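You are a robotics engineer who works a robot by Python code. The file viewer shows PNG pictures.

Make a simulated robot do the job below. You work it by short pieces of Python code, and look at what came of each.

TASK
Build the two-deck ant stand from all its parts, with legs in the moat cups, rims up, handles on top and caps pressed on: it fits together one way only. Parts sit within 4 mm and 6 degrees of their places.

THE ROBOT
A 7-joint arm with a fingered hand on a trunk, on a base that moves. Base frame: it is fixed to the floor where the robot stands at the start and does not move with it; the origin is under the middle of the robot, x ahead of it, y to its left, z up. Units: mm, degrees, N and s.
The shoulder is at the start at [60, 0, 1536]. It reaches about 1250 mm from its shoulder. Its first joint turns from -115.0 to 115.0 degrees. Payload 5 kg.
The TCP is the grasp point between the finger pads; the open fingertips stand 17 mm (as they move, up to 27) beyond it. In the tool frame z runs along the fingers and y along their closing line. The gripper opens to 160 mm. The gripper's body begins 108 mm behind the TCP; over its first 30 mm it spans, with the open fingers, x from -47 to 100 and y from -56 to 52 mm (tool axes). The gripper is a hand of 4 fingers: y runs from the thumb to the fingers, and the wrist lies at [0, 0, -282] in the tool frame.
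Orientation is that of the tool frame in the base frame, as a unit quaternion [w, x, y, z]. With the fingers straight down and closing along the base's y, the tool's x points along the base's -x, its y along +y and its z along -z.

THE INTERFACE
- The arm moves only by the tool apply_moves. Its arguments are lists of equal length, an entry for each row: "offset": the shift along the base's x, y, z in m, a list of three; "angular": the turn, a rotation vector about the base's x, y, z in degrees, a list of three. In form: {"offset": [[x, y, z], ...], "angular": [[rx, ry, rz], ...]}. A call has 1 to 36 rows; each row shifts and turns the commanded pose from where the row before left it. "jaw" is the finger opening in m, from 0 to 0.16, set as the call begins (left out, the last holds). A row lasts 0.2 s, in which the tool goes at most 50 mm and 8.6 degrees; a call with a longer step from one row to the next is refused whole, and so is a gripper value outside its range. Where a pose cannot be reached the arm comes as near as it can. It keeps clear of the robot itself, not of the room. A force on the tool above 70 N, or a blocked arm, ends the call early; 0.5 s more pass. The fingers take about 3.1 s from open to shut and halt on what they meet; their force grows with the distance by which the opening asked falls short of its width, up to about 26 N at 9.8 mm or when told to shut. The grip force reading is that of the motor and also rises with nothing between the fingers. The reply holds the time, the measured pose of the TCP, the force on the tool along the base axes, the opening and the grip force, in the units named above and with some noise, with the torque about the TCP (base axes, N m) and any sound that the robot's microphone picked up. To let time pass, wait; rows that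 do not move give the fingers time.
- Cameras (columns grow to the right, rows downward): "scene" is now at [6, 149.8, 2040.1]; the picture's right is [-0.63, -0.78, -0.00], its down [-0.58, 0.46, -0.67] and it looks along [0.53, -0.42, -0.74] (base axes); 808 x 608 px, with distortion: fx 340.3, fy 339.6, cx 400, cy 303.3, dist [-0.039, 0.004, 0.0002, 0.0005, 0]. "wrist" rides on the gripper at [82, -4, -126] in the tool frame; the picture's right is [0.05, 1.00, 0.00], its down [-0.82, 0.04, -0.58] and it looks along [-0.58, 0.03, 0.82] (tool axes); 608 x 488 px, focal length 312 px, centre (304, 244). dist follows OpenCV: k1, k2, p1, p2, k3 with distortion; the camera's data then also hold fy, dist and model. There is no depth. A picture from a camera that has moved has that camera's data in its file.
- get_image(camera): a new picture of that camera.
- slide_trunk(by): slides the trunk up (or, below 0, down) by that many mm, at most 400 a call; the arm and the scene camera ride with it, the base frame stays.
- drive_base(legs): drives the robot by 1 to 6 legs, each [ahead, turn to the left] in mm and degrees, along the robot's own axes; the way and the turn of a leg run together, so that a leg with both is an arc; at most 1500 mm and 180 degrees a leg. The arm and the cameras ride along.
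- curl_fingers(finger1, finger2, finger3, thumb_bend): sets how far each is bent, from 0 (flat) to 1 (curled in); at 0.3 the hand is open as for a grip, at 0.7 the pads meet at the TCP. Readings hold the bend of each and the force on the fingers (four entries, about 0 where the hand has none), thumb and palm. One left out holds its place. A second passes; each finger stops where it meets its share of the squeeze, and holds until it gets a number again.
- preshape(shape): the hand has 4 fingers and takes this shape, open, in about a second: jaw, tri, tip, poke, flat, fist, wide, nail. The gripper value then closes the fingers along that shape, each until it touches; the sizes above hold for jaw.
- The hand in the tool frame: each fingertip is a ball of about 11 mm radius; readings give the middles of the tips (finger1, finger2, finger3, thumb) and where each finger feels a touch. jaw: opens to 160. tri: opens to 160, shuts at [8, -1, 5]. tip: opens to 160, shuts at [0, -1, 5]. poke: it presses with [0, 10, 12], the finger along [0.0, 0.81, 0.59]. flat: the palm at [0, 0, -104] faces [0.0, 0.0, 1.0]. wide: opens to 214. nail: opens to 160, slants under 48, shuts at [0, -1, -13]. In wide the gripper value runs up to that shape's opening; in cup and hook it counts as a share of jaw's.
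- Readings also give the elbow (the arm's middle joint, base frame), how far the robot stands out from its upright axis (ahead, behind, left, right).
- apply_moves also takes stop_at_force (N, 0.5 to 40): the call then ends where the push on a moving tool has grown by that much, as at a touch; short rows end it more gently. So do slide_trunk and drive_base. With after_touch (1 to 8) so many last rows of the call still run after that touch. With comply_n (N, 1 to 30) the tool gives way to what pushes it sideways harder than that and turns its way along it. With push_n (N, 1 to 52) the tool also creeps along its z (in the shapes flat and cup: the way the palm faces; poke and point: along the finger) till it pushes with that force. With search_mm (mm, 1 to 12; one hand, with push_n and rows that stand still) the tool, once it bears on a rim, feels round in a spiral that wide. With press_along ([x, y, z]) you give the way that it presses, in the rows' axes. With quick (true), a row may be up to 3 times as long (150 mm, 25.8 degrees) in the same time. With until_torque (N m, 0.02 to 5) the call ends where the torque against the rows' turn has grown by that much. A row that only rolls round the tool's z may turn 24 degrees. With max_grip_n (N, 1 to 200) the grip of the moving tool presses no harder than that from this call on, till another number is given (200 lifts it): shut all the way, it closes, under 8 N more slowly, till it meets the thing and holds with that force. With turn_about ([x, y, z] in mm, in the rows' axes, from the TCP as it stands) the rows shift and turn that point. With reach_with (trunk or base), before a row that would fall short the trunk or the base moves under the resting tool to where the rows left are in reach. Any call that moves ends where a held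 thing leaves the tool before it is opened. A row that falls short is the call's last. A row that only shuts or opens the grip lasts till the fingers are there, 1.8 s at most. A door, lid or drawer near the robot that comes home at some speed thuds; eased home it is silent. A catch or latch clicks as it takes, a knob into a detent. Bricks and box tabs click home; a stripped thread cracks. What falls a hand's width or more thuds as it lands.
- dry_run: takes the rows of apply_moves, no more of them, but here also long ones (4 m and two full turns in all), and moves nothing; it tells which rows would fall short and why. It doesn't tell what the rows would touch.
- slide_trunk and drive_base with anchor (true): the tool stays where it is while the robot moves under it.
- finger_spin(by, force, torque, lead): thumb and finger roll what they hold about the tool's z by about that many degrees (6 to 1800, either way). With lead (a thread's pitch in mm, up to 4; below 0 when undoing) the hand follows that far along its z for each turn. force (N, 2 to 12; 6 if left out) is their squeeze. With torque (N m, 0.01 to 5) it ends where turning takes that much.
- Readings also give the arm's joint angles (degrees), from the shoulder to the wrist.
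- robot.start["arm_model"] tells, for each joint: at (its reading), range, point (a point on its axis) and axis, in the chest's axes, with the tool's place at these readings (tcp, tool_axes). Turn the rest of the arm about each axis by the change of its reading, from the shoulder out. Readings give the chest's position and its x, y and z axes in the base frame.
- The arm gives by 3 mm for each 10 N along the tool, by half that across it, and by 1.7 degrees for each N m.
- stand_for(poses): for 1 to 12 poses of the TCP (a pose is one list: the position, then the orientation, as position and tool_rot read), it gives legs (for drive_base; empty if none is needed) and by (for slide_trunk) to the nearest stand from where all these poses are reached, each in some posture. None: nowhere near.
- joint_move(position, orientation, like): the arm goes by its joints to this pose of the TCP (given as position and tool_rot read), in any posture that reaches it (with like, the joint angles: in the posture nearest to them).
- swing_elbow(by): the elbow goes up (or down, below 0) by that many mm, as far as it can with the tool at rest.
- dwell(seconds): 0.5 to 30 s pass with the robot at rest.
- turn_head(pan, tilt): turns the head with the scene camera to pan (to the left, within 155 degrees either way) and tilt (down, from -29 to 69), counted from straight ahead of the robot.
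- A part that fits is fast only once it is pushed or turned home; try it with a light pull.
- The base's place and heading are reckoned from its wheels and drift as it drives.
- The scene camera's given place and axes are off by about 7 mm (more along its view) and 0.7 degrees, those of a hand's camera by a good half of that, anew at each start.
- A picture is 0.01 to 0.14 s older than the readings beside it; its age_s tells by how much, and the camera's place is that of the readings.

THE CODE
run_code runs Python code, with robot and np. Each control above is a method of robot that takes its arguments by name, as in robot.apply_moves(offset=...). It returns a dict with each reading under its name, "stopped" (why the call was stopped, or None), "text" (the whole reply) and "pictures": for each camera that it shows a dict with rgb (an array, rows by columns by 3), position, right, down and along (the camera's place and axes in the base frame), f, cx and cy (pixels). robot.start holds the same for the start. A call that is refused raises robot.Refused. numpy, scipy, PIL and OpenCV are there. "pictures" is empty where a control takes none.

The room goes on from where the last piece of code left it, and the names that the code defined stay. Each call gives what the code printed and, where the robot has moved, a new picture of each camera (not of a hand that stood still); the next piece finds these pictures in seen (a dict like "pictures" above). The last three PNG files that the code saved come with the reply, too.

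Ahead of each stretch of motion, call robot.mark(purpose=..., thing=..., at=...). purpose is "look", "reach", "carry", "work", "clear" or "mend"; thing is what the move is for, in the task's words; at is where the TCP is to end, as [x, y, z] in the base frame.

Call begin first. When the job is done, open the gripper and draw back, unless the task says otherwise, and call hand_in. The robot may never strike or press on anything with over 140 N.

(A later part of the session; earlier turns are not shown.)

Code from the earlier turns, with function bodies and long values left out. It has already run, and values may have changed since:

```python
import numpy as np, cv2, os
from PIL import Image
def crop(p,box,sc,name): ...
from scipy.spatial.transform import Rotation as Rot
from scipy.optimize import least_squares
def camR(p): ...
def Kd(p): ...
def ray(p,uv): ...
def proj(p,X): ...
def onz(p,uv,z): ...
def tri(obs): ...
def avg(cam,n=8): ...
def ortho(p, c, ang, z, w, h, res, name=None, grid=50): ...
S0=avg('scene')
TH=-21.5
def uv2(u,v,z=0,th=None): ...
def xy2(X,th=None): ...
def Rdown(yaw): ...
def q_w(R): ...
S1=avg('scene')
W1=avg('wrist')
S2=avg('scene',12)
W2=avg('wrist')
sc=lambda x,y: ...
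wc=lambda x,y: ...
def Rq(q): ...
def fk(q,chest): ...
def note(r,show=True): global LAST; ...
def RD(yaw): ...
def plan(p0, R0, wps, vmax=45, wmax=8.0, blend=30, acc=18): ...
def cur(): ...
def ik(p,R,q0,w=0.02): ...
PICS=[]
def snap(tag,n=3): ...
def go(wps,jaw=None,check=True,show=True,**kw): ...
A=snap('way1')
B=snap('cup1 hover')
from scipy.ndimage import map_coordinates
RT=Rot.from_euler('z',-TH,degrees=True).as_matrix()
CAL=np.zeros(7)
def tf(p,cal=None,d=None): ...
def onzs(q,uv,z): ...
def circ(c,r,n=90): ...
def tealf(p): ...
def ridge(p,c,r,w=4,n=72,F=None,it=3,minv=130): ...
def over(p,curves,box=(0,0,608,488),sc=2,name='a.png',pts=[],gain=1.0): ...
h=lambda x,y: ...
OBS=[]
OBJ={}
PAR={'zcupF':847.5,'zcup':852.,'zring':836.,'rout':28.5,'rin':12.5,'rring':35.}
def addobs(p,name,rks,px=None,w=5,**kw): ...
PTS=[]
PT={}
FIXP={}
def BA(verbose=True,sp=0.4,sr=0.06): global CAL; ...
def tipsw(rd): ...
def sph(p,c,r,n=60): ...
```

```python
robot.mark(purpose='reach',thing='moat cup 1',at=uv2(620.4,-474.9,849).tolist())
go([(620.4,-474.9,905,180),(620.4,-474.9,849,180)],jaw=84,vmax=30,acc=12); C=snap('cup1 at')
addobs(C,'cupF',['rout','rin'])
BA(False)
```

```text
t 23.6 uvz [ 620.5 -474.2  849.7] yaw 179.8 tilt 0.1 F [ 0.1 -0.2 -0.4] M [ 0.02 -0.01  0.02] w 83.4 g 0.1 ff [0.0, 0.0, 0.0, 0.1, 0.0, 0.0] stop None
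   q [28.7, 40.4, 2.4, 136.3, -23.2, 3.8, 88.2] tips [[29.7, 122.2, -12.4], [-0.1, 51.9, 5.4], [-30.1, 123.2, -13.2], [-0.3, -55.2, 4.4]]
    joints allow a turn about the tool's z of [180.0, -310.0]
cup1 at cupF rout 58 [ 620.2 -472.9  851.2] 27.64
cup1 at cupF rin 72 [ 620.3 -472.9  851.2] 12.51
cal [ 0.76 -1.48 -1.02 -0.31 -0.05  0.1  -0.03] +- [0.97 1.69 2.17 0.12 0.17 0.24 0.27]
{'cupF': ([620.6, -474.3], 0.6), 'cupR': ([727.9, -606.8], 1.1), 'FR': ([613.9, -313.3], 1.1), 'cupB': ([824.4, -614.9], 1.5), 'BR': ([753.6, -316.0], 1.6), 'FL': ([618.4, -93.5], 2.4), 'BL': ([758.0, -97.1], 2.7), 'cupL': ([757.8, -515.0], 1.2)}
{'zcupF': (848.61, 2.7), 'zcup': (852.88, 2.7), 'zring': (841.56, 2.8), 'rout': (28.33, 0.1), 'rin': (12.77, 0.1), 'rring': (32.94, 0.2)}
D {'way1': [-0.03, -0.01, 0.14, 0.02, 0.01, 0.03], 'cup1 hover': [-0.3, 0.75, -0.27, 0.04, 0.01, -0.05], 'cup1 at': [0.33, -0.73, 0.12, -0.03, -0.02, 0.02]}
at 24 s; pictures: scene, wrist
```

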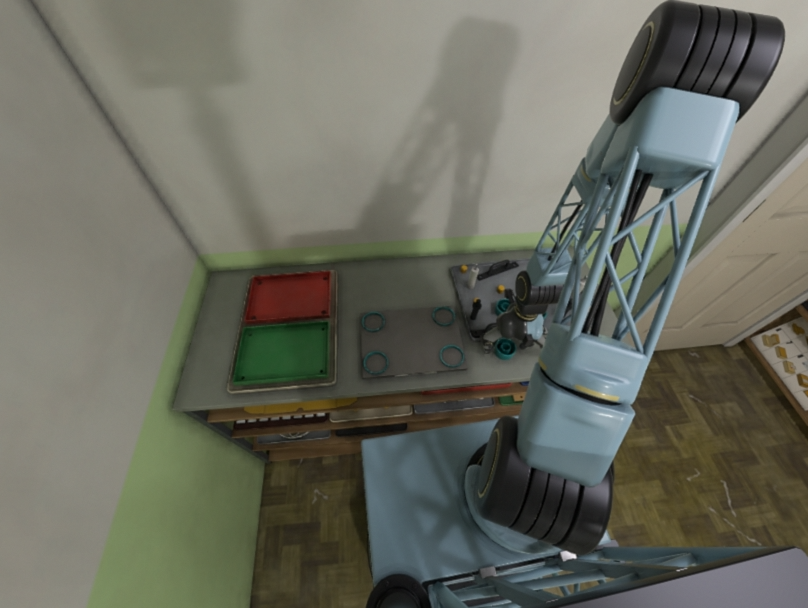

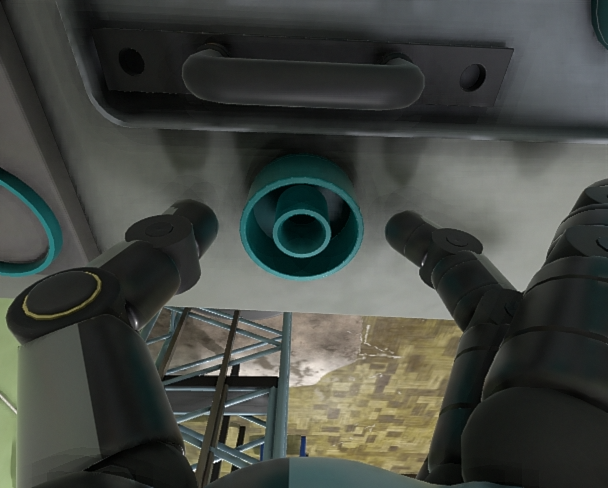

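```python
def rows(d,ang=None,show=True,**kw):
    d=np.atleast_2d(np.array(d,float)); off=(d@RT/1000).tolist()
    an=np.zeros_like(d) if ang is None else np.atleast_2d(np.array(ang,float))@RT
    if 'jaw' in kw: kw['jaw']=kw['jaw']/1000
    if 'press_along' in kw: kw['press_along']=(np.array(kw['press_along'],float)@RT).tolist()
    return note(robot.apply_moves(offset=off,angular=an.tolist(),**kw),show)
r=rows([[0,0,-4],[0,0,0],[0,0,0],[0,0,0],[0,0,0]],jaw=0,max_grip_n=12)
print(r['text']); print({k:(v['position'],) for k,v in r['pictures'].items()}, robot.get_image(camera='wrist')['pictures']['wrist']['position'])
```

```text
t 25.0 uvz [ 619.5 -474.2  846.7] yaw 179.8 tilt 0.1 F [-0.3  0.4  0.6] M [0.   0.02 0.03] w 55.2 g 9.3 ff [0.0, 2.4, 0.0, 0.0, 2.3, 0.1] stop None
   q [28.2, 40.9, 1.9, 136.2, -23.1, 3.2, 88.2] tips [[29.7, 122.2, -11.7], [0.0, 38.2, 6.5], [-30.1, 122.2, -11.2], [-0.5, -41.2, 4.0]]
    mean force [0.11, 0.06, -0.34]
    touch [None, [-0.4, 30.1, 6.8], None, [1.5, -30.0, 3.7]]
    joints allow a turn about the tool's z of [180.0, -310.0]
time_s: 25.0
position: [402.6, -668.3, 846.7]
tool_rot: [0.0, 0.982, -0.188, -0.001]
contact_force: [-0.1, 0.5, 0.6]
mean force: [0.11, 0.06, -0.34]
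moment: [0.01, 0.02, 0.03]
width: 55.2
grasp_force: 9.3
shape: tip
bend: [0.03, 0.56, 0.03, 0.56]
finger forces: [0.0, 2.4, 0.0, 0.0, 2.3, 0.1]
fingertips: [[29.7, 122.2, -11.7], [0.0, 38.2, 6.5], [-30.1, 122.2, -11.2], [-0.5, -41.2, 4.0]]
touch: [-, [-0.4, 30.1, 6.8], -, [1.5, -30.0, 3.7]]
joint angles: [28.2, 40.9, 1.9, 136.2, -23.1, 3.2, 88.2]
elbow: [349.7, -626.5, 1584.3]
joints allow a turn about the tool's z of: [180.0, -310.0]
trunk travel left (down, up): [-591.0, 399.0]
robot x, y, heading: [53.7, -346.1, -19.6]
stands out: [549.0, 310.0, 350.0, 350.0]
chest position: [51.0, -341.5, 1236.3]
chest axes: [[0.9415, -0.337, -0.0001], [0.337, 0.9415, 0.0], [0.0001, 0.0, 1.0]]
head pan, tilt: [-8.1, 54.1]
{} [ 480.3 -695.4  970.6]
at 25 s; pictures: scene, wrist
```

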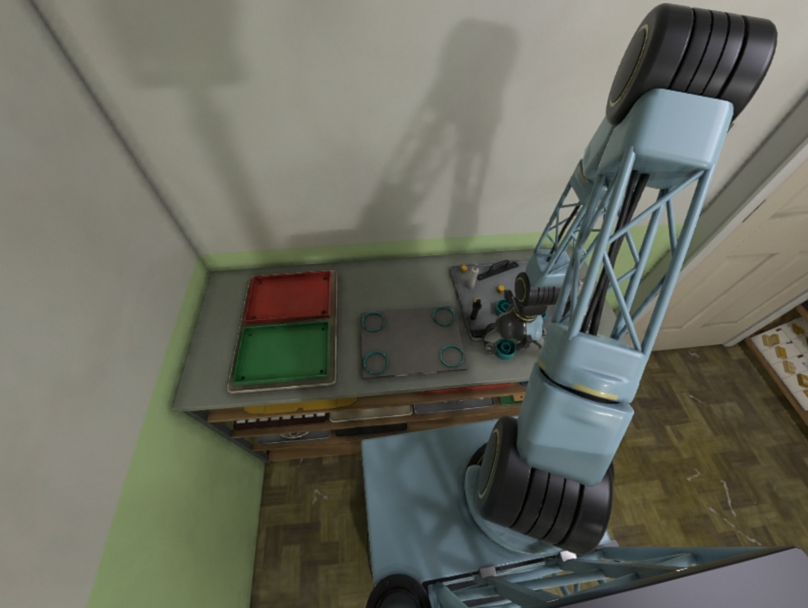

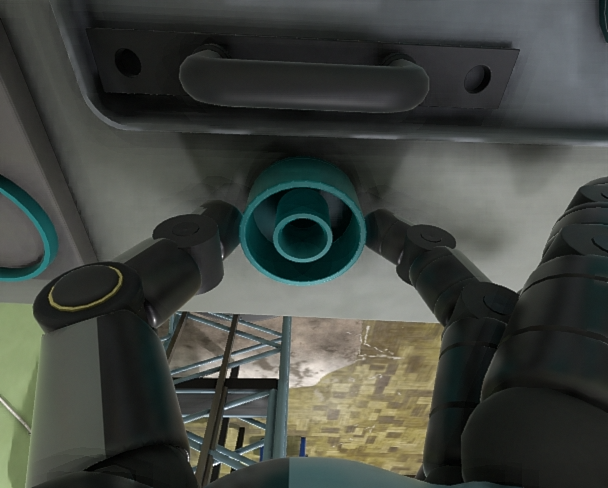

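```python
G=snap('cup1 held')
robot.mark(purpose='carry',thing='moat cup 1',at=uv2(618.4,-93.5,860).tolist())
go([(620,-474.3,905,180),(619,-350,925,195),(618.4,-93.5,905,270)],blend=35); D1=snap('FL hover')
def heldcup(p,dz,show=True):
    X=xy2(p['read']['position']); c=np.array([X[0],X[1],X[2]+dz]); q=tf(p)
    p1,c1,r1=ridge(p,c,PAR['rout'],w=5); p2,c2,r2=ridge(p,c1,PAR['rin'],w=4)
    def f(x):
        return np.r_[np.hypot(*(onzs(q,p1,x[2])[:,:2]-x[:2]).T)-PAR['rout'],np.hypot(*(onzs(q,p2,x[2])[:,:2]-x[:2]).T)-PAR['rin']]
    o=least_squares(f,c1,loss='cauchy',f_scale=.3)
    if show: print('held cup',o.x,'rel tcp',o.x-X,'rms',o.fun.std().round(2),len(p1),len(p2))
    return o.x
heldcup(G,2);heldcup(D1,2)
addobs(D1,'FL',['rring'],w=6);addobs(D1,'FR',['rring'],w=6);addobs(D1,'BR',['rring'],w=6)
over(D1,[],pts=np.vstack([o[3] for o in OBS if o[0] is D1]));
```

```text
t 28.7 uvz [620.  -93.9 903.5] yaw -89.8 tilt 0.3 F [ 0.7  0.3 -0.4] M [-0.    0.01 -0.01] w 54.3 g 11.4 ff [0.0, 11.0, 0.1, 0.0, 10.7, 0.0] stop None
   q [-8.8, 34.8, 18.9, 136.3, -45.8, 14.5, 71.1] tips [[30.4, 95.1, 4.6], [-0.4, 37.4, 5.8], [-30.1, 96.3, 3.9], [-0.5, -41.2, 4.0]]
    touch [None, [0.1, 29.0, 6.0], None, [2.4, -30.9, 4.3]]
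    joints allow a turn about the tool's z of [210.0, -270.0]
held cup [ 619.82 -475.01  848.73] rel tcp [ 0.3  -0.76  2.03] rms 0.09 60 72
held cup [619.69 -94.28 906.8 ] rel tcp [-0.27 -0.36  3.3 ] rms 0.1 72 72
none FL rring
FL hover FR rring 72 [ 615.7 -313.4  841.6] 33.05
FL hover BR rring 46 [ 755.8 -316.4  841.6] 33.1
at 29 s; pictures: scene, wrist, a.png
```

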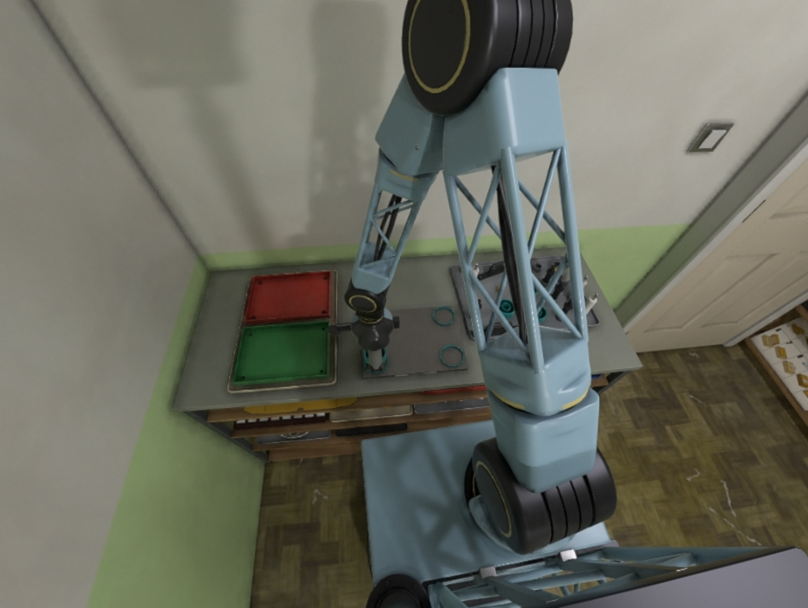

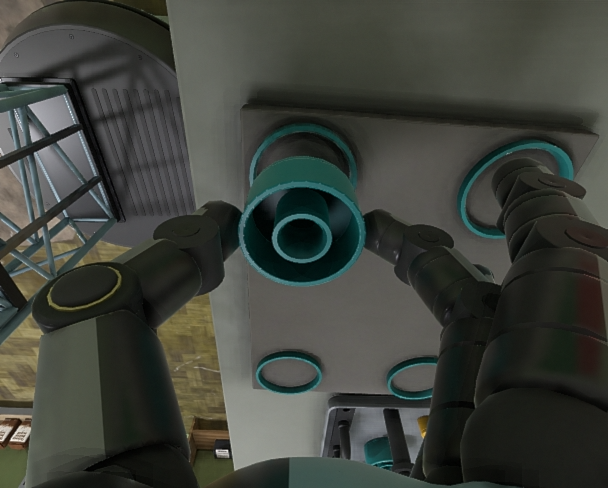

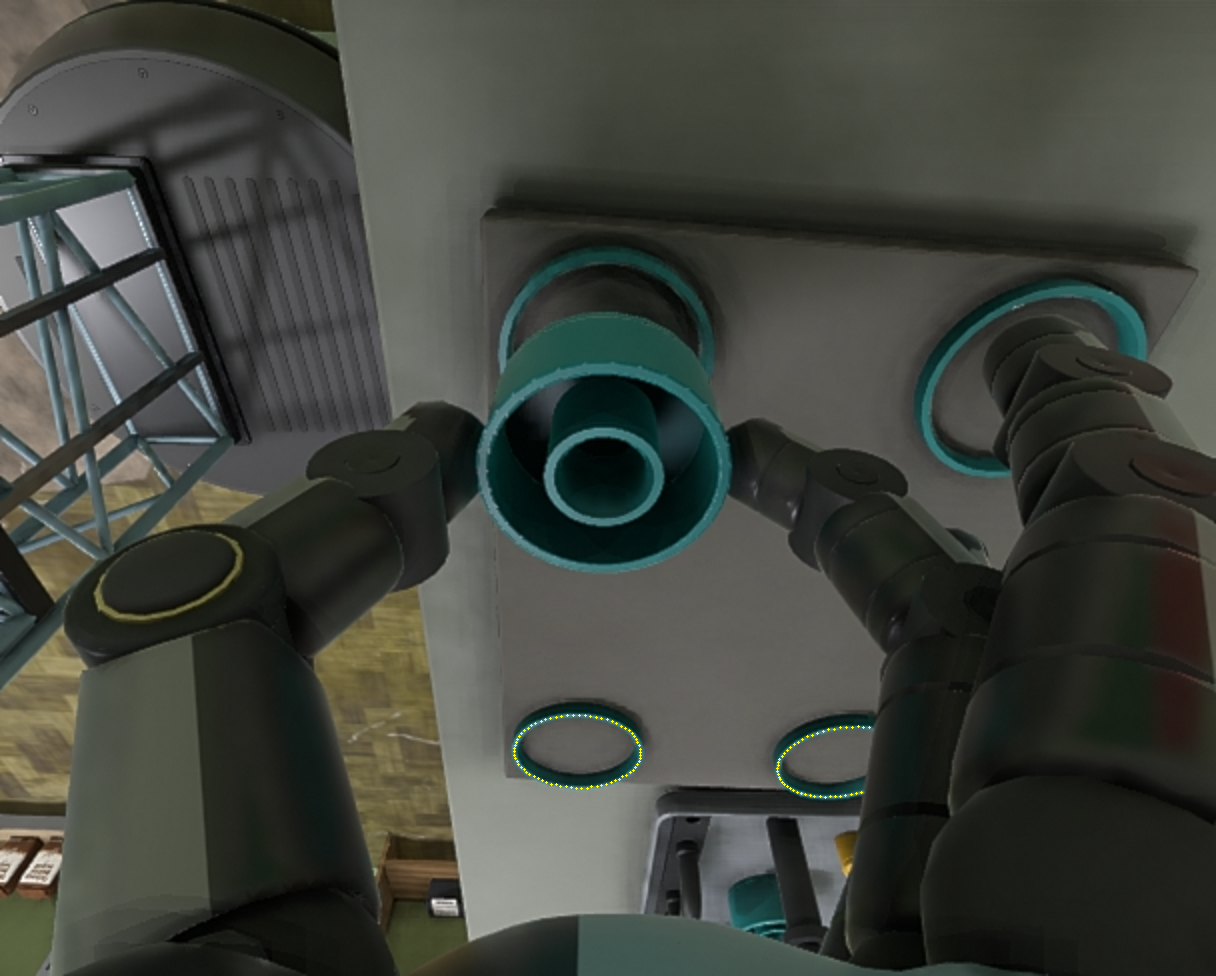

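```python
OBS=[o+(OBJ[o[1]][2],) for o in OBS if o[2]!='rring']
def BA(verbose=False,sp=0.5,sr=0.06,showD=False):
    global CAL
    pics=[]
    for o in OBS+PTS:
        if not any(o[0] is p for p in pics): pics.append(o[0])
    on=[n for n in OBJ if any(o[1]==n for o in OBS)]; pk=list(PAR); pn=list(PT)
    x0=np.r_[CAL,np.ravel([OBJ[n][:2] for n in on]),[PAR[k] for k in pk],np.ravel([PT[n] for n in pn]),np.ravel([p.get('d',np.zeros(6)) for p in pics])]
    def un(x):
        i=7;O={n:x[i+2*k:i+2*k+2] for k,n in enumerate(on)};i+=2*len(on)
        P=dict(zip(pk,x[i:i+len(pk)]));i+=len(pk)
        Q={n:x[i+3*k:i+3*k+3] for k,n in enumerate(pn)};i+=3*len(pn)
        return x[:7],O,P,Q,x[i:].reshape(-1,6)
    cache={}
    def tfc(p,cal,d):
        k=(id(p),cal.tobytes(),d.tobytes())
        if k not in cache: cache[k]=tf({kk:p[kk] for kk in p if kk not in('rgb','read')},cal,d)
        return cache[k]
    def f(x,det=False):
        cal,O,P,Q,D=un(x); qs={id(p):tfc(p,cal,d) for p,d in zip(pics,D)}; R=[]
        for p,n,rk,pts,zk in OBS:
            q=qs[id(p)]; X=onzs(q,pts,P[zk]); e=np.hypot(*(X[:,:2]-O[n]).T)-P[rk]
            dist=np.linalg.norm(X.mean(0)-q['position']); sg=dist/312*0.3*max(1,dist/(q['position'][2]-X[0,2]))
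            R.append(e/sg*min(1,np.sqrt(12/len(e))))
            if det: print('  ',p['tag'],n,rk,zk,len(e),'rms %.2f mean %.2f'%(e.std(),e.mean()))
        for p,n,uv in PTS:
            e=proj(qs[id(p)],Q[n])[0]-uv; R.append(e/0.5)
            if det: print('  ',p['tag'],n,e)
        R+=[cal[:3]/2.5,cal[3:6]/0.3,cal[6:]/0.3,(D[:,:3]/sp).ravel(),(D[:,3:]/sr).ravel(),np.array([(P[k]-PAR[k])/50 for k in pk]),np.array([(P[k]-v[0])/v[1] for k,v in FIXP.items()])]
        return np.concatenate(R)
    o=least_squares(f,x0,loss='soft_l1',f_scale=2.5,max_nfev=12,x_scale='jac'); cal,O,P,Q,D=un(o.x)
    sd=np.sqrt(np.diag(np.linalg.pinv(o.jac.T@o.jac))); scal,sO,sP,sQ,_=un(sd)
    CAL=cal.copy()
    for n in on: OBJ[n][:2]=list(map(float,O[n]))
    PAR.update({k:float(v) for k,v in P.items()}); PT.update({k:v.copy() for k,v in Q.items()})
    for p,d in zip(pics,D): p['d']=d.copy()
    print('cal',cal,'+-',scal); print({n:(O[n].round(1).tolist(),round(float(sO[n].max()),1)) for n in on}); print({k:(round(float(P[k]),2),round(float(sP[k]),1)) for k in pk})
    if pn: print({n:(Q[n].round(1).tolist(),round(float(sQ[n].max()),1)) for n in pn})
    if showD: print('D',{p['tag']:d.round(2).tolist() for p,d in zip(pics,D)})
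    if verbose: f(o.x,True)
def tealc(p):
    f=p['rgb'].astype(float); return (f[...,1]+f[...,2])/2-f[...,0]
def edge(p,c,r,sign,half=0,w=3,n=72,F=None,ming=8,mask=None,q=None,ac=0.15):
    # sign +1: F rises outward. half +1: side facing the camera, -1: far side
    q=tf(p) if q is None else q; F=tealc(p) if F is None else F; c=np.array(c,float); t=(q['position']-c)[:2]; t/=np.linalg.norm(t)
    ts=np.linspace(-w,w,41); pts=[]
    for an in np.arange(n)*2*np.pi/n:
        e=np.array([np.cos(an),np.sin(an),0])
        if half and half*(e[:2]@t)<ac: continue
        uv=proj(q,c+(r+ts)[:,None]*e)
        if uv.min()<1 or uv[:,0].max()>F.shape[1]-2 or uv[:,1].max()>F.shape[0]-2: continue
        if mask is not None and mask[uv[:,1].round().astype(int),uv[:,0].round().astype(int)].any(): continue
        v=map_coordinates(F,[uv[:,1],uv[:,0]],order=1); L=np.linalg.norm(uv[-1]-uv[0])/40
        from scipy.ndimage import gaussian_filter1d as g1
        g=sign*g1(v,0.6/L,order=1,mode='nearest')/L; i=g.argmax()
        if g[i]<ming or i in(0,40): continue
        ww=np.clip(g-g[i]*.6,0,None)*(np.abs(np.arange(41)-i)*L<1.5); pts.append((uv*ww[:,None]).sum(0)/ww.sum())
    return np.array(pts).reshape(-1,2)
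def fitc(q,pts,z,c,r,freer=False):
    P=onzs(q,pts,z)
    o=least_squares(lambda x:np.r_[np.hypot(P[:,0]-x[0],P[:,1]-x[1])-x[2],(x[2]-r)*(0.01 if freer else 30)],[c[0],c[1],r],loss='cauchy',f_scale=.3)
    return o.x,o.fun[:-1]
def hullmask(p,curves,grow=2):
    m=np.zeros(p['rgb'].shape[:2],np.uint8); uv=proj(tf(p),np.vstack(curves))
    cv2.fillConvexPoly(m,cv2.convexHull(uv.round().astype(np.int32)),1); return cv2.dilate(m,np.ones((2*grow+1,)*2,np.uint8))>0
PAR.pop('rring',None); PAR.update(rri=31.3,rro=34.7,zboard=833.5)
def ringobs(p,n,mask=None,w=3):
    c=OBJ[n][:2]
    for rk,zk,sg,hf in [('rri','zring',1,1),('rro','zring',-1,-1),('rri','zboard',1,-1),('rro','zboard',-1,1)]:
        pts=edge(p,[*c,PAR[zk]],PAR[rk],sg,hf,w=w,mask=mask,ming=5)
        if len(pts)<6: continue
        x,e=fitc(tf(p),pts,PAR[zk],c,PAR[rk],True); pts=pts[np.abs(e)<0.8]
        if len(pts)>=6: OBS.append((p,n,rk,pts,zk))
def cupmask(p,c): return hullmask(p,[circ(c,30.5),circ(c-[0,0,33],30.5)])
hc=heldcup(D1,2)
for n in('FL','BL','FR','BR'): ringobs(D1,n,cupmask(D1,hc)); ringobs(A,n,w=4)
ringobs(B,'FR');ringobs(C,'FR')
BA(True,showD=True)
over(D1,[],pts=np.vstack([o[3] for o in OBS if o[0] is D1]),box=(220,100,608,420),sc=3.5);
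hc=heldcup(D1,2)
```

```text
held cup [619.69 -94.28 906.8 ] rel tcp [-0.27 -0.36  3.3 ] rms 0.1 72 72
cal [ 1.04 -2.45 -1.7  -0.36 -0.16  0.17  0.1 ] +- [0.77 1.68 2.22 0.07 0.1  0.13 0.23]
{'cupF': ([621.1, -474.3], 0.5), 'cupR': ([728.5, -607.5], 0.8), 'FR': ([614.8, -312.6], 0.4), 'cupB': ([825.4, -615.7], 1.1), 'BR': ([754.8, -315.6], 0.7), 'FL': ([620.3, -92.9], 0.8), 'BL': ([759.7, -95.9], 1.0), 'cupL': ([758.9, -515.3], 0.8)}
{'zcupF': (847.75, 2.8), 'zcup': (851.84, 2.8), 'zring': (841.45, 2.7), 'rout': (28.47, 0.1), 'rin': (12.84, 0.0), 'rri': (31.46, 0.1), 'rro': (34.07, 0.1), 'zboard': (833.87, 2.8)}
D {'way1': [-0.13, 0.08, 0.27, 0.04, 0.0, 0.01], 'cup1 hover': [-0.2, 0.75, -0.07, 0.03, 0.0, -0.06], 'cup1 at': [0.47, -0.77, 0.17, 0.0, -0.01, 0.0], 'FL hover': [-0.12, -0.07, -0.37, 0.01, -0.02, 0.04]}
   way1 cupF rout zcupF 67 rms 0.22 mean -0.03
   way1 cupF rin zcupF 72 rms 0.11 mean -0.05
   way1 cupR rout zcup 72 rms 0.15 mean 0.03
   way1 cupR rin zcup 72 rms 0.12 mean -0.09
   way1 cupB rout zcup 72 rms 0.15 mean 0.08
   way1 cupB rin zcup 72 rms 0.13 mean -0.08
   cup1 hover cupF rout zcupF 72 rms 0.10 mean -0.05
   cup1 hover cupF rin zcupF 72 rms 0.07 mean -0.02
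   cup1 hover cupR rout zcup 50 rms 0.09 mean -0.00
   cup1 hover cupR rin zcup 72 rms 0.08 mean -0.03
   cup1 hover cupL rout zcup 18 rms 0.06 mean 0.00
   cup1 at cupF rout zcupF 58 rms 0.11 mean 0.01
   cup1 at cupF rin zcupF 72 rms 0.07 mean 0.05
   FL hover FL rri zring 27 rms 0.26 mean 0.01
   FL hover FL rro zboard 32 rms 0.41 mean 0.02
   way1 FL rri zring 32 rms 0.71 mean -0.44
   way1 FL rro zring 32 rms 0.32 mean 0.55
   way1 FL rri zboard 28 rms 0.51 mean -0.28
   way1 FL rro zboard 32 rms 0.66 mean 0.10
   FL hover BL rri zring 33 rms 0.23 mean 0.02
   FL hover BL rro zring 15 rms 0.29 mean 0.44
   FL hover BL rri zboard 12 rms 0.24 mean -0.36
   FL hover BL rro zboard 26 rms 0.26 mean -0.02
   way1 BL rri zring 33 rms 0.77 mean -0.46
   way1 BL rro zring 31 rms 0.37 mean 0.33
   way1 BL rri zboard 27 rms 0.45 mean -0.61
   way1 BL rro zboard 33 rms 0.61 mean 0.28
   FL hover FR rri zring 32 rms 0.40 mean 0.04
   FL hover FR rro zring 33 rms 0.21 mean 0.33
   FL hover FR rri zboard 29 rms 0.16 mean -0.19
   FL hover FR rro zboard 22 rms 0.42 mean -0.18
   way1 FR rri zring 33 rms 0.60 mean -0.02
   way1 FR rro zring 33 rms 0.30 mean 0.37
   way1 FR rri zboard 31 rms 0.29 mean -0.12
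   way1 FR rro zboard 31 rms 0.35 mean -0.30
   FL hover BR rri zring 25 rms 0.18 mean 0.03
   FL hover BR rro zring 19 rms 0.35 mean 0.66
   FL hover BR rri zboard 16 rms 0.43 mean -0.54
   FL hover BR rro zboard 9 rms 0.33 mean 0.15
   way1 BR rri zring 33 rms 0.50 mean -0.13
   way1 BR rro zring 33 rms 0.25 mean 0.53
   way1 BR rri zboard 31 rms 0.23 mean -0.16
   way1 BR rro zboard 33 rms 0.33 mean -0.23
   cup1 hover FR rri zring 30 rms 0.33 mean 0.28
   cup1 hover FR rro zring 30 rms 0.20 mean 0.19
   cup1 hover FR rri zboard 29 rms 0.21 mean -0.15
   cup1 hover FR rro zboard 31 rms 0.29 mean -0.41
   cup1 at FR rri zring 19 rms 0.16 mean 0.39
   cup1 at FR rro zring 6 rms 0.17 mean 0.09
   cup1 at FR rri zboard 6 rms 0.29 mean -0.24
   cup1 at FR rro zboard 21 rms 0.17 mean -0.36
held cup [619.63 -93.76 905.74] rel tcp [-0.33  0.15  2.24] rms 0.1 72 72
at 29 s; pictures: a.png
```

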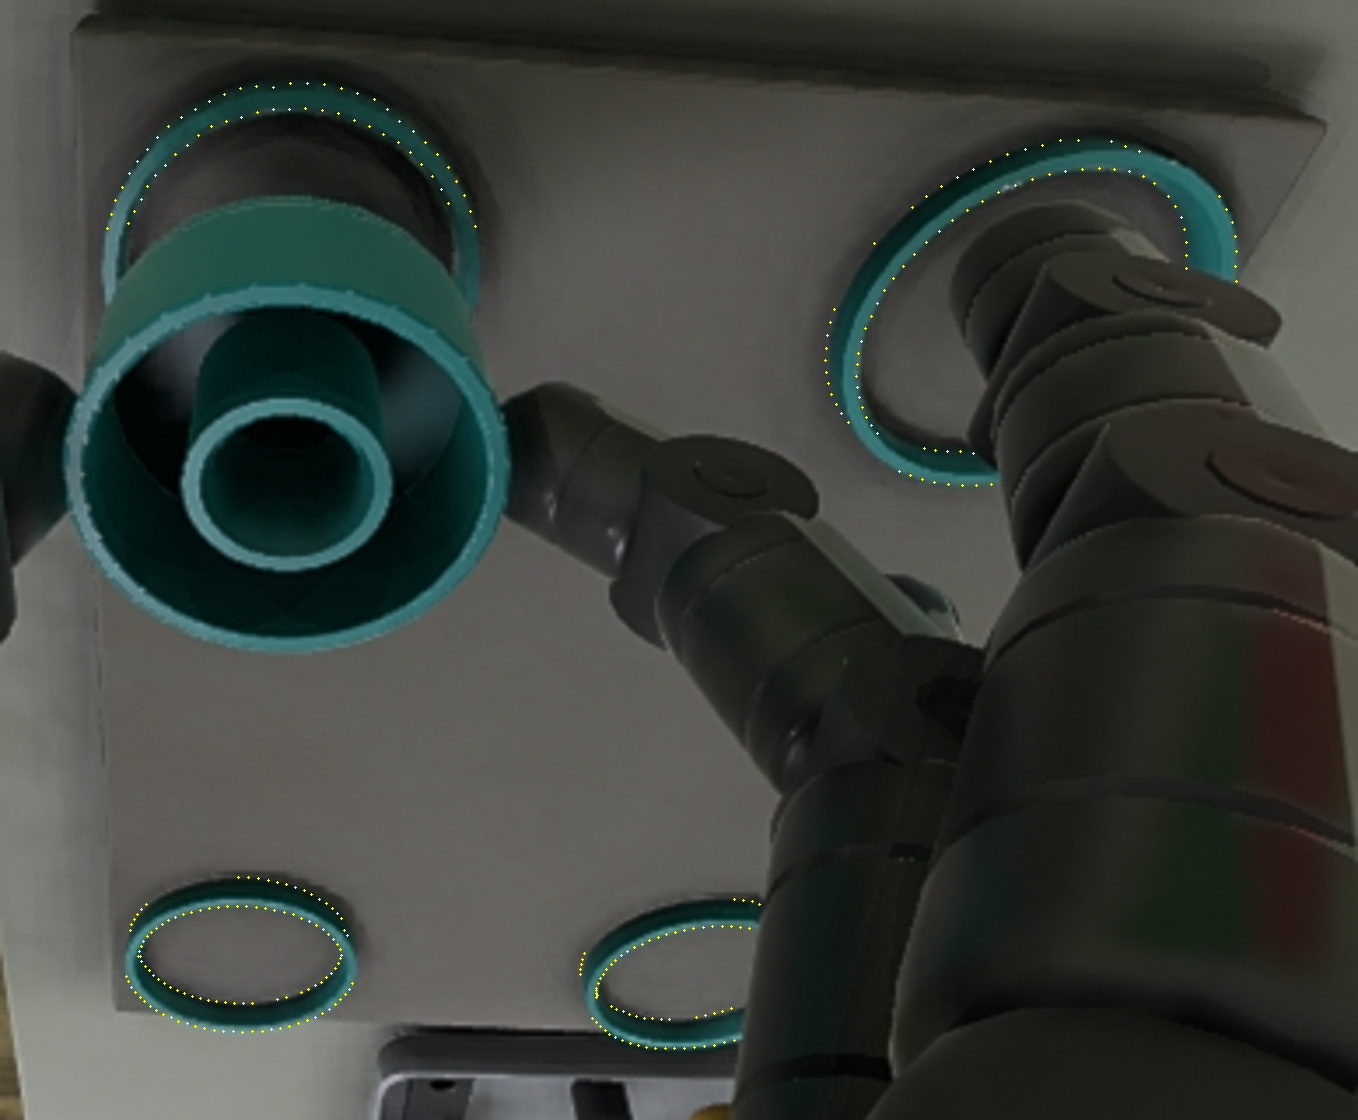

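```python
r=rows([[0.7,0.9,-14],[0,0,-10]]+[[0,0,-4]]*3+[[0,0,-2]]*6,stop_at_force=3)
E=snap('cup1 down'); hc=heldcup(E,2)
```

```text
t 31.9 uvz [619.6 -92.8 861. ] yaw -89.5 tilt 0.4 F [-1.1  0.7  1.2] M [ 0.   -0.06 -0.03] w 54.5 g 12.3 ff [0.0, 11.3, 0.0, 0.0, 11.0, 0.0] stop stopped in row 11: the force on the tool changed by as much as was asked; the commanded pose now lies on the row's line, as far along as the tool got
   q [-16.4, 39.5, 10.3, 135.4, -49.1, 8.2, 74.5] tips [[30.4, 95.1, 4.6], [-0.4, 37.4, 5.8], [-30.1, 96.3, 3.9], [-0.5, -41.2, 4.0]]
    touch [None, [-0.1, 28.3, 5.9], None, [2.3, -31.1, 4.8]]
    joints allow a turn about the tool's z of [220.0, -270.0]
    stopped in row 11 the force on the tool changed by as much as was asked; the commanded pose now lies on the row's line, as far along as the tool got
held cup [619.02 -93.3  863.7 ] rel tcp [-0.59 -0.53  2.7 ] rms 0.1 72 72
at 32 s; pictures: scene, wrist
```

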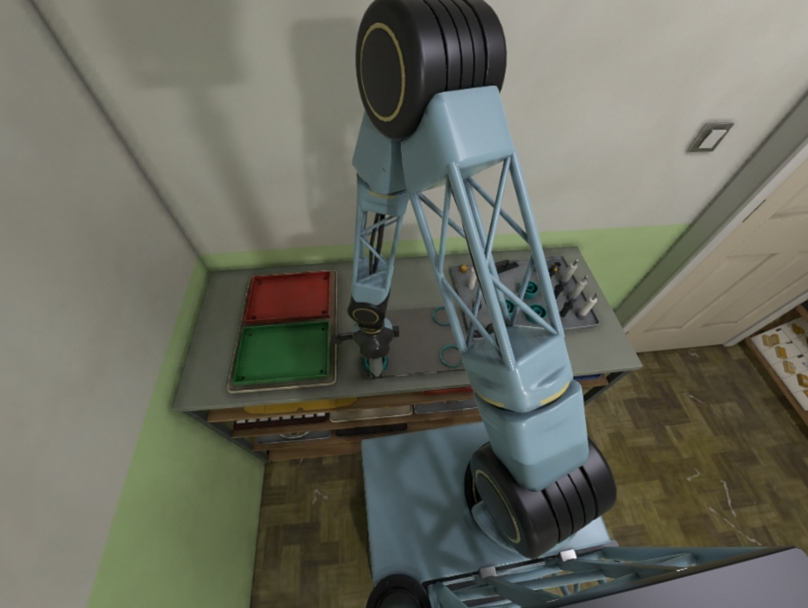

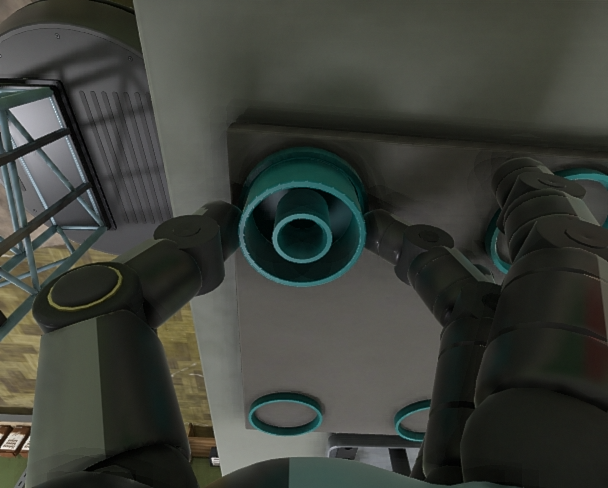

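```python
CT=np.array([82,-4,-125.]); 
Rct=np.mean([ (Rq(p['read']['tool_rot']).inv()*Rot.from_matrix(camR(p))).as_rotvec() for p in PICS],0)
CT=np.mean([Rq(p['read']['tool_rot']).inv().apply(p['position']-np.array(p['read']['position'])) for p in PICS],0); print(CT,np.degrees(Rct))
def toolcam():
    R=Rot.from_rotvec(Rct).as_matrix(); o=CT+R@CAL[:3]; R=R@Rot.from_rotvec(np.radians(CAL[3:6])).as_matrix()
    return dict(position=o,right=R[:,0],down=R[:,1],along=R[:,2],f=312.5*(1+CAL[6]/100),cx=304.,cy=244.)
def sideview(p,x,name=None,res=0.25,y=(-130,140),z=(-110,40)):
    Y,Z=np.meshgrid(np.arange(y[0],y[1],res),np.arange(z[0],z[1],res))
    uv=proj(toolcam(),np.stack([np.full(Y.shape,x),Y,Z],-1).reshape(-1,3)).reshape(*Y.shape,2).astype(np.float32)
    im=cv2.remap(p['rgb'],uv[...,0],uv[...,1],cv2.INTER_CUBIC); im=(255*(im/255.)**(1/1.7)).astype(np.uint8)
    for yy in range(-200,200,20):
        cv2.line(im,(int((yy-y[0])/res),0),(int((yy-y[0])/res),im.shape[0]),(255,255,0) if yy==0 else (200,80,80),1); cv2.putText(im,str(yy),(int((yy-y[0])/res)+2,12),0,.4,(255,255,255))
        cv2.line(im,(0,int((yy-z[0])/res)),(im.shape[1],int((yy-z[0])/res)),(255,255,0) if yy==0 else (200,80,80),1); cv2.putText(im,str(yy),(2,int((yy-z[0])/res)-2),0,.4,(255,255,255))
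    if name: Image.fromarray(im).save(name)
    return im
sideview(C,11,'a.png');sideview(D1,11,'b.png')
for n,a,b in [('h1 barR',(412,440),(715,205)),('h1 barL',(440,545),(520,195)),('h1R',(402,376),(803,186)),('h1L',(464,553),(426,167))]:
    print(n,*tri([(tf(A),h(*a)),(tf(B),h(*b))]))
for n,a,z in [('free leg foot',(381,552),822),('cap',(160,437),840),('h2 hole',(116,503),827),('leg1 holder',(245,92),842)]:
    print(n,onzs(tf(A),h(*a),z))
wc0=lambda x,y:(130+x/4-.5,290+y/4-.5)
for n,a,b in [('leg top',(338,652),None)]:
    print([onzs(tf(A),h(*a),z).round(1) for z in(900,910,920)])
print([onzs(tf(A),h(122,102),z).round(1) for z in(900,910,920)])
```

```text
[  81.6    -3.94 -124.22] [-28.13 -26.65  84.05]
h1 barR [ 686.33 -508.51  846.54] [1.8, 1.8]
h1 barL [ 687.67 -440.52  860.86] [0.1, 0.1]
h1R [ 688.93 -542.25  827.02] [0.4, 0.4]
h1L [ 688.83 -401.89  824.95] [0.3, 0.3]
free leg foot [[ 749.29 -408.42  822.  ]]
cap [[ 839.37 -527.65  840.  ]]
h2 hole [[ 907.62 -477.18  827.  ]]
leg1 holder [[ 707.65 -686.97  842.  ]]
[array([[ 758.8, -393.9,  900. ]]), array([[ 750.9, -404.8,  910. ]]), array([[ 743. , -415.7,  920. ]])]
[array([[ 724.4, -689. ,  900. ]]), array([[ 717.8, -688.8,  910. ]]), array([[ 711.2, -688.6,  920. ]])]
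at 32 s; pictures: a.png, b.png
```

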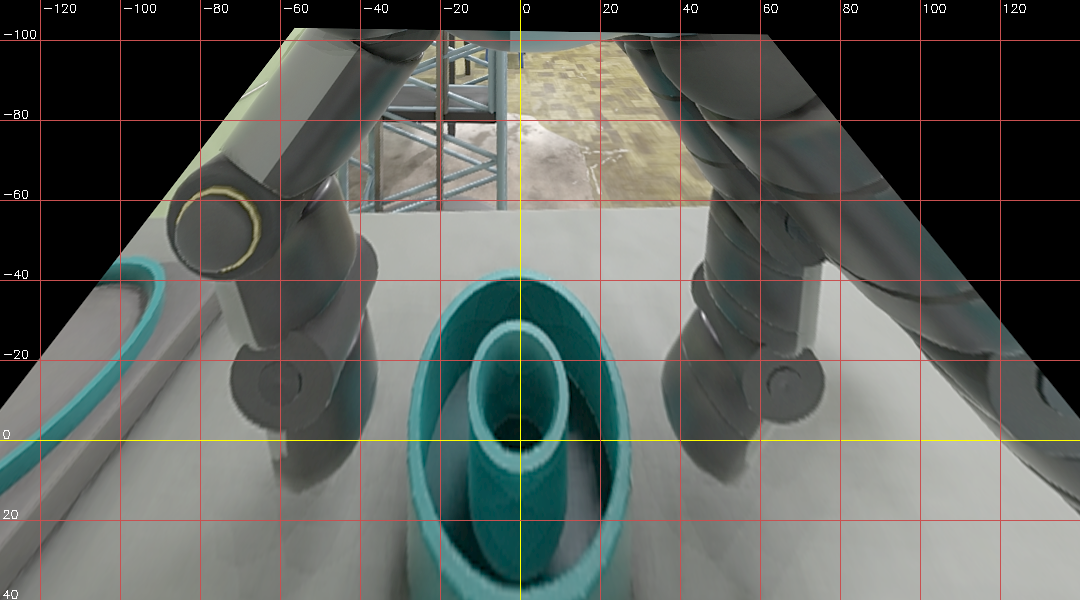

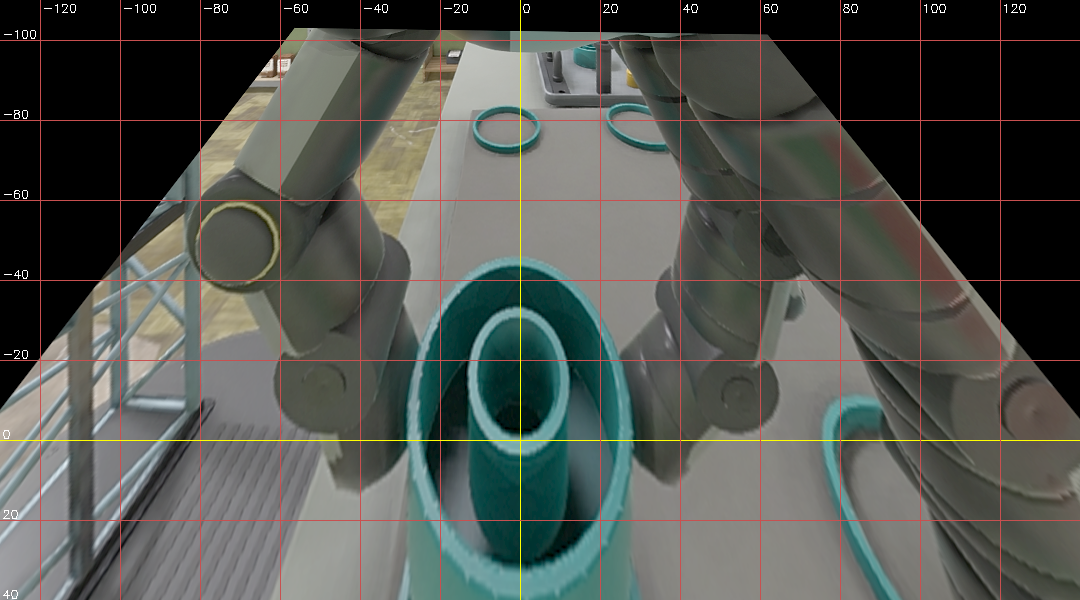

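```python
sc=lambda x,y:(220+x/4-.5,230+y/4-.5)
known=[('FR',(928,505)),('BR',(895,346)),('FL',(624,532)),('BL',(613,367)),('cupR',(1267,327)),('cupB',(1235,230)),('cupL',(1142,307)),('cupF',(1141,468))]
def adj(p,x):
    q=dict(p); q['position']=np.array(p['position'])+x[:3]; R=Rot.from_rotvec(np.radians(x[3:])).as_matrix()@camR(p); q['right'],q['down'],q['along']=R.T; return q
def fs(x):
    q=tf(adj(S2,x)); return np.r_[np.concatenate([proj(q,[*OBJ[n][:2],PAR[OBJ[n][2]]-(2 if OBJ[n][2]=='zring' else 0)])[0]-sc(*a) for n,a in known])/0.3,x[:3]/8,x[3:]/0.6]
o=least_squares(fs,np.zeros(6)); print(o.x,(o.fun[:16]*.3).round(1)); SX=o.x; S2c=adj(S2,SX); q2=tf(S2c)
for n,a,z in [('cap1',(1123,232),841),('cap2',(1025,281),841),('cap3',(976,151),841),('cap4',(1342,160),832),('post free tip',(1026,137),939),('post free foot',(1005,228),822),('leg free top',(1037,285),912),('h2a',(1043,190),827),('h2b',(1178,141),827),('p1',(1505,261),939),('p2',(1465,188),939),('p3',(1426,123),939),('hold L4',(1272,146),840),('hold P4',(1347,139),840),
 ('red BL',(160,213),828),('red BR',(422,194),828),('red FL',(135,351),828),('red FR',(416,330),828),('green BL',(123,420),828),('green BR',(413,397),828),('green FL',(93,594),828),('green FR',(407,567),828)]:
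    print(n,onzs(q2,sc(*a),z)[0].round(1))
ortho(S2c,uv2(810,-590)[:2],TH,822,520,400,0.4,'a.png')
ortho(S2c,uv2(790,190)[:2],TH,840,400,500,0.45,'b.png');
```

```text
[ 1.41 -3.15 -3.6   0.02  0.37 -0.65] [-0.3  0.  -0.3 -0.2  0.  -0.2  0.2  0.2 -0.1  0.   0.   0.   0.   0.1  0.4  0. ]
cap1 [ 842.5 -527.4  841. ]
cap2 [ 802.6 -433.2  841. ]
cap3 [ 945.1 -425.8  841. ]
cap4 [ 905.2 -749.1  832. ]
post free tip [ 871.2 -433.1  939. ]
post free foot [ 872.6 -437.1  822. ]
leg free top [ 748.7 -415.2  912. ]
h2a [ 906.1 -478.3  827. ]
h2b [ 947.8 -613.6  827. ]
p1 [ 710.4 -756.3  939. ]
p2 [ 781.1 -757.3  939. ]
p3 [ 849.4 -755.7  939. ]
hold L4 [ 921.6 -687.5  840. ]
hold P4 [ 922.  -757.5  840. ]
red BL [970.2 279.1 828. ]
red BR [964.3  55.2 828. ]
red FL [828.  282.2 828. ]
red FR [821.8  59.  828. ]
green BL [764.1 283.3 828. ]
green BR [758.8  60.7 828. ]
green FL [620.6 286.  828. ]
green FR [616.   63.8 828. ]
at 32 s; pictures: a.png, b.png
```

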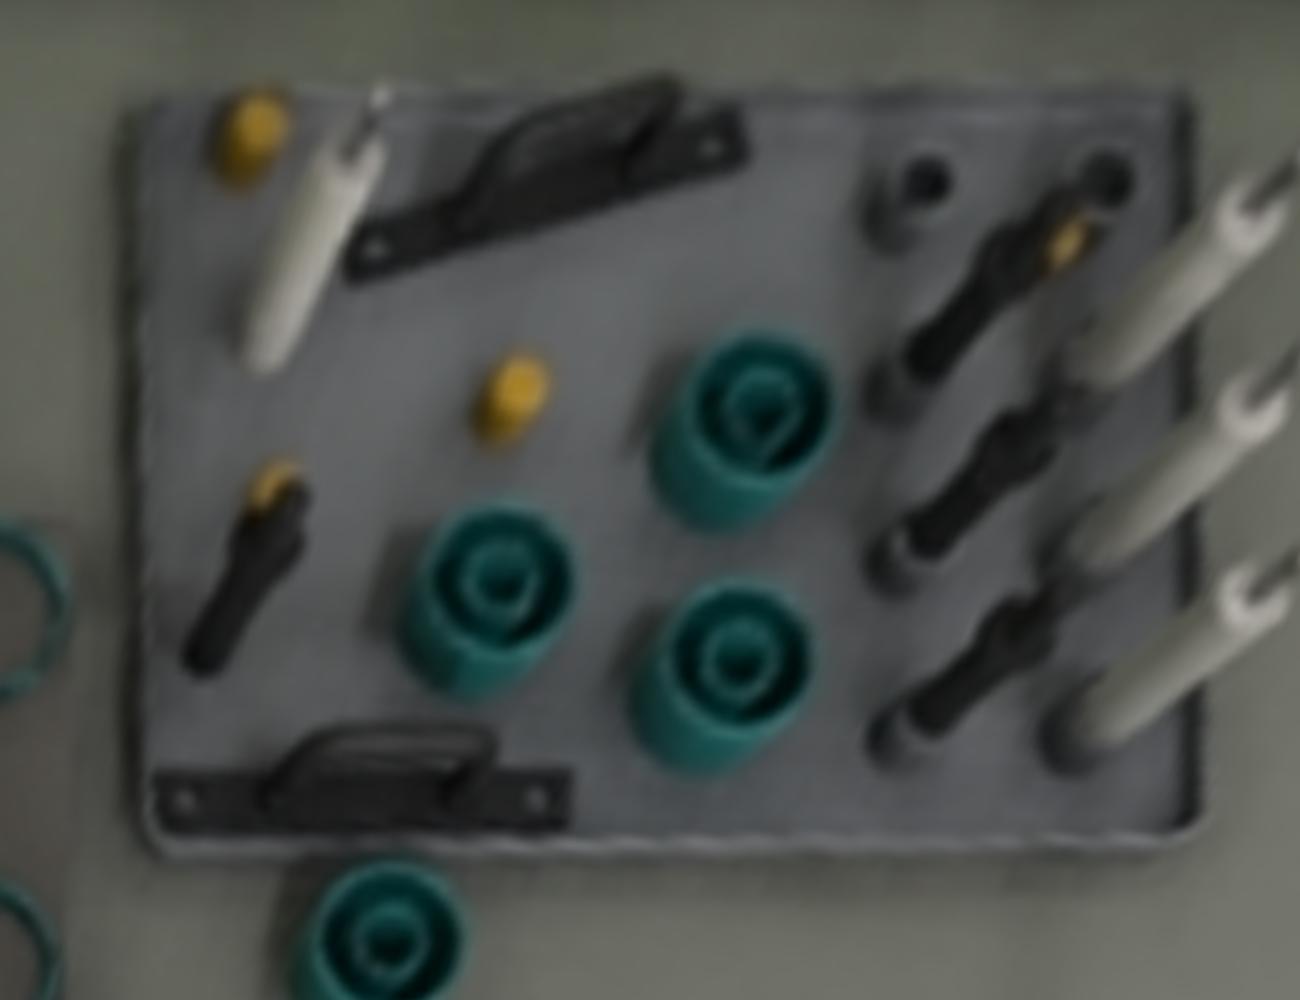

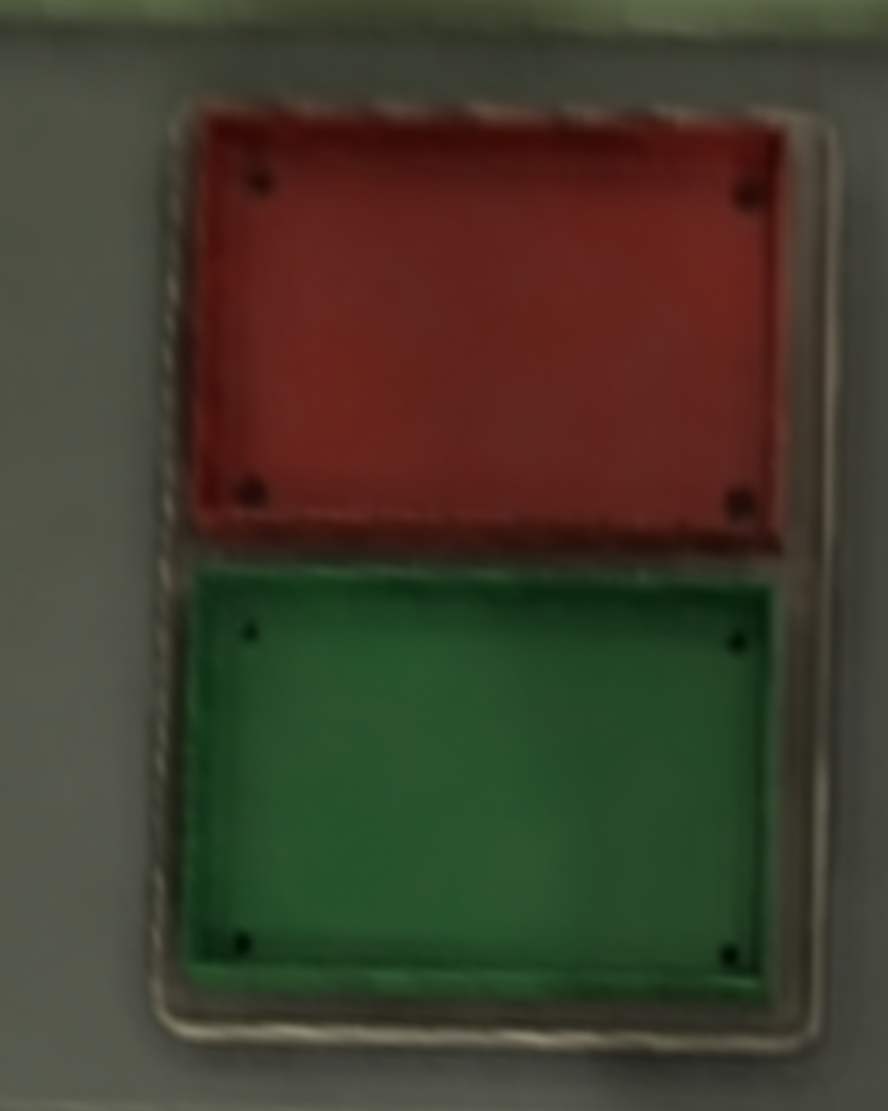

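```python
def zoom(p,X,half,sc,gain=1.3):
    c=proj(tf(p),X)[0].round().astype(int); return over(p,[np.array([X])],box=(c[0]-half,c[1]-half,c[0]+half,c[1]+half),sc=sc,name=None,gain=gain)
X=[900,-745,835]
Image.fromarray(np.hstack([zoom(S0,X,25,9),zoom(S1,X,25,9),zoom(S2c,X,25,9)])).save('a.png')
Image.fromarray(np.hstack([zoom(W1,X,35,10),zoom(W2,X,35,10)])).save('b.png')
# ---- clearance model
def seg(a,b,r0,r1=None,n=6):
    r1=r0 if r1 is None else r1; return [(*(np.array(a,float)*(1-t)+np.array(b,float)*t),r0*(1-t)+r1*t) for t in np.linspace(0,1,n)]
def finger(x,w):
    t=w/2+10; k=(x,37,-95); m=(x,t*0.62+40,-52); d=(x,t+15,-13); return seg((x,t,6),d,10.5)+seg(d,m,11,12)+seg(m,k,12,13)
def hand(w,idle='out'):
    t=w/2+13; S=finger(0,w)+seg((0,-t,4),(0,-t-7,-14),12,13)+seg((0,-t-7,-14),(0,-t*.4-53,-51),13,15)+seg((0,-t*.4-53,-51),(0,-38,-100),15)
    for x in(-30,30):
        if idle in('out','both'): S+=seg((x,123,-13),(x,37,-95),11,13,n=12)
        if idle in('in','both'): S+=finger(x,170)
        if idle=='jaw': S+=finger(x,w)
        if idle=='jawshut': S+=finger(x,w)+finger(x,30)
    S+=[(x,y,-120,16) for x in(-34,0,34) for y in(-40,-13,13,40)]+[(82,-4,-126,22),(60,0,-135,20)]
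    return np.array(S)
OB={}
def cyl(n,u,v,r,z0,z1): OB.setdefault(n,[]).append((u,v,r,z0,z1))
def handleob(n,a,b,z=822):
    a=np.array(a);b=np.array(b);e=(b-a)/np.linalg.norm(b-a);m=(a+b)/2
    for t in np.linspace(-74,74,16): cyl(n,*(m+e*t),13,z,z+6)
    for t in np.linspace(-35,35,11): cyl(n,*(m+e*t),6.5,z,z+46)
for n in('cupL','cupR','cupB'): cyl(n,*OBJ[n][:2],30,822,852)
handleob('h1',(688.8,-402),(688.9,-542.3));handleob('h2',(907,-477.5),(948,-612))
for n,u,v in[('cap1',841,-527.5),('cap2',802,-432),('cap3',945,-425)]: cyl(n,u,v,11,822,842)
def legob(n,u,v): cyl(n,u,v,11,822,885);cyl(n,u,v,16,880,892);cyl(n,u,v,8,885,915)
def postob(n,u,v): cyl(n,u,v,13,822,915);cyl(n,u,v,5,900,941)
legob('leg0',749,-410);postob('post0',871,-434)
for i in range(3): legob('leg%d'%(i+1),711+70*i,-687-1*i);postob('post%d'%(i+1),710+70*i,-757)
for i in range(4): cyl('holdL%d'%i,711+70*i,-687,15,822,842);cyl('holdP%d'%i,710+70*i,-757,17,822,842)
for t in np.linspace(0,1,60):
    cyl('tray',665+t*310,-385-t*6,3,818,832);cyl('tray',665-t*8,-385-t*415,3,818,832);cyl('tray',975-t*8,-391-t*415,3,818,832);cyl('tray',657+t*310,-800-t*6,3,818,832)
def clear(pos,yaw,S,skip=(),R=None):
    Rm=RT@(RD(yaw) if R is None else R).as_matrix(); P=S[:,:3]@Rm.T+np.array(pos); best=(1e9,None)
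    for n,L in OB.items():
        if n in skip: continue
        L=np.array(L); dr=np.hypot(P[:,None,0]-L[:,0],P[:,None,1]-L[:,1])-L[:,2]; dz=np.maximum(P[:,None,2]-L[:,4],L[:,3]-P[:,None,2])
        d=np.where((dr>0)|(dz>0),np.hypot(np.maximum(dr,0),np.maximum(dz,0)),np.maximum(dr,dz))-S[:,3:4]
        if d.min()<best[0]: best=(round(float(d.min()),1),n)
    return best
def scan(n,pos,w,idle,skip=(),step=10,minc=2,up=(0,10,20,40,60,80)):
    S=hand(w,idle); out=[]
    for y in range(-270,90,step):
        c=min(clear(np.array(pos)+[0,0,dz],y,S,(n,)+tuple(skip)) for dz in up)
        if c[0]>minc: out.append((y,*c))
    print(n,idle,skip,out)
for n in('cupL','cupR','cupB'):
    for idle in('both','jawshut'): scan(n,[*OBJ[n][:2],850],72,idle)
```

```text
cupL both () [(-30, 2.7, 'post0')]
cupL jawshut () [(-190, 2.2, 'cupR'), (-150, 3.3, 'cupR'), (-140, 7.8, 'cap1'), (-130, 4.9, 'cap1'), (-80, 2.3, 'h1'), (-70, 4.9, 'cap1'), (-60, 6.4, 'cap1'), (-50, 12.0, 'cap1'), (-40, 9.4, 'cupR'), (-30, 4.3, 'cupR'), (-20, 2.1, 'cupR'), (-10, 3.2, 'cupR'), (0, 7.3, 'cupR'), (10, 11.7, 'leg0'), (20, 3.1, 'h1')]
cupR both () [(-270, 2.6, 'cupB'), (-260, 5.8, 'cupB'), (-250, 3.5, 'tray'), (50, 4.4, 'h1'), (70, 4.7, 'tray'), (80, 2.7, 'cupB')]
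cupR jawshut () [(-270, 2.6, 'cupB'), (-260, 5.8, 'cupB'), (-250, 5.9, 'tray'), (-240, 2.6, 'leg1'), (50, 5.1, 'leg2'), (60, 5.2, 'tray'), (70, 5.9, 'cupB'), (80, 2.7, 'cupB')]
cupB both () [(-10, 2.1, 'leg2')]
cupB jawshut () [(-110, 2.5, 'leg3'), (-100, 2.7, 'cupR'), (-90, 2.6, 'cupR'), (-80, 5.8, 'cupR'), (-70, 11.6, 'cupR'), (-60, 10.2, 'leg2'), (-10, 2.1, 'leg2')]
at 32 s; pictures: a.png, b.png
```

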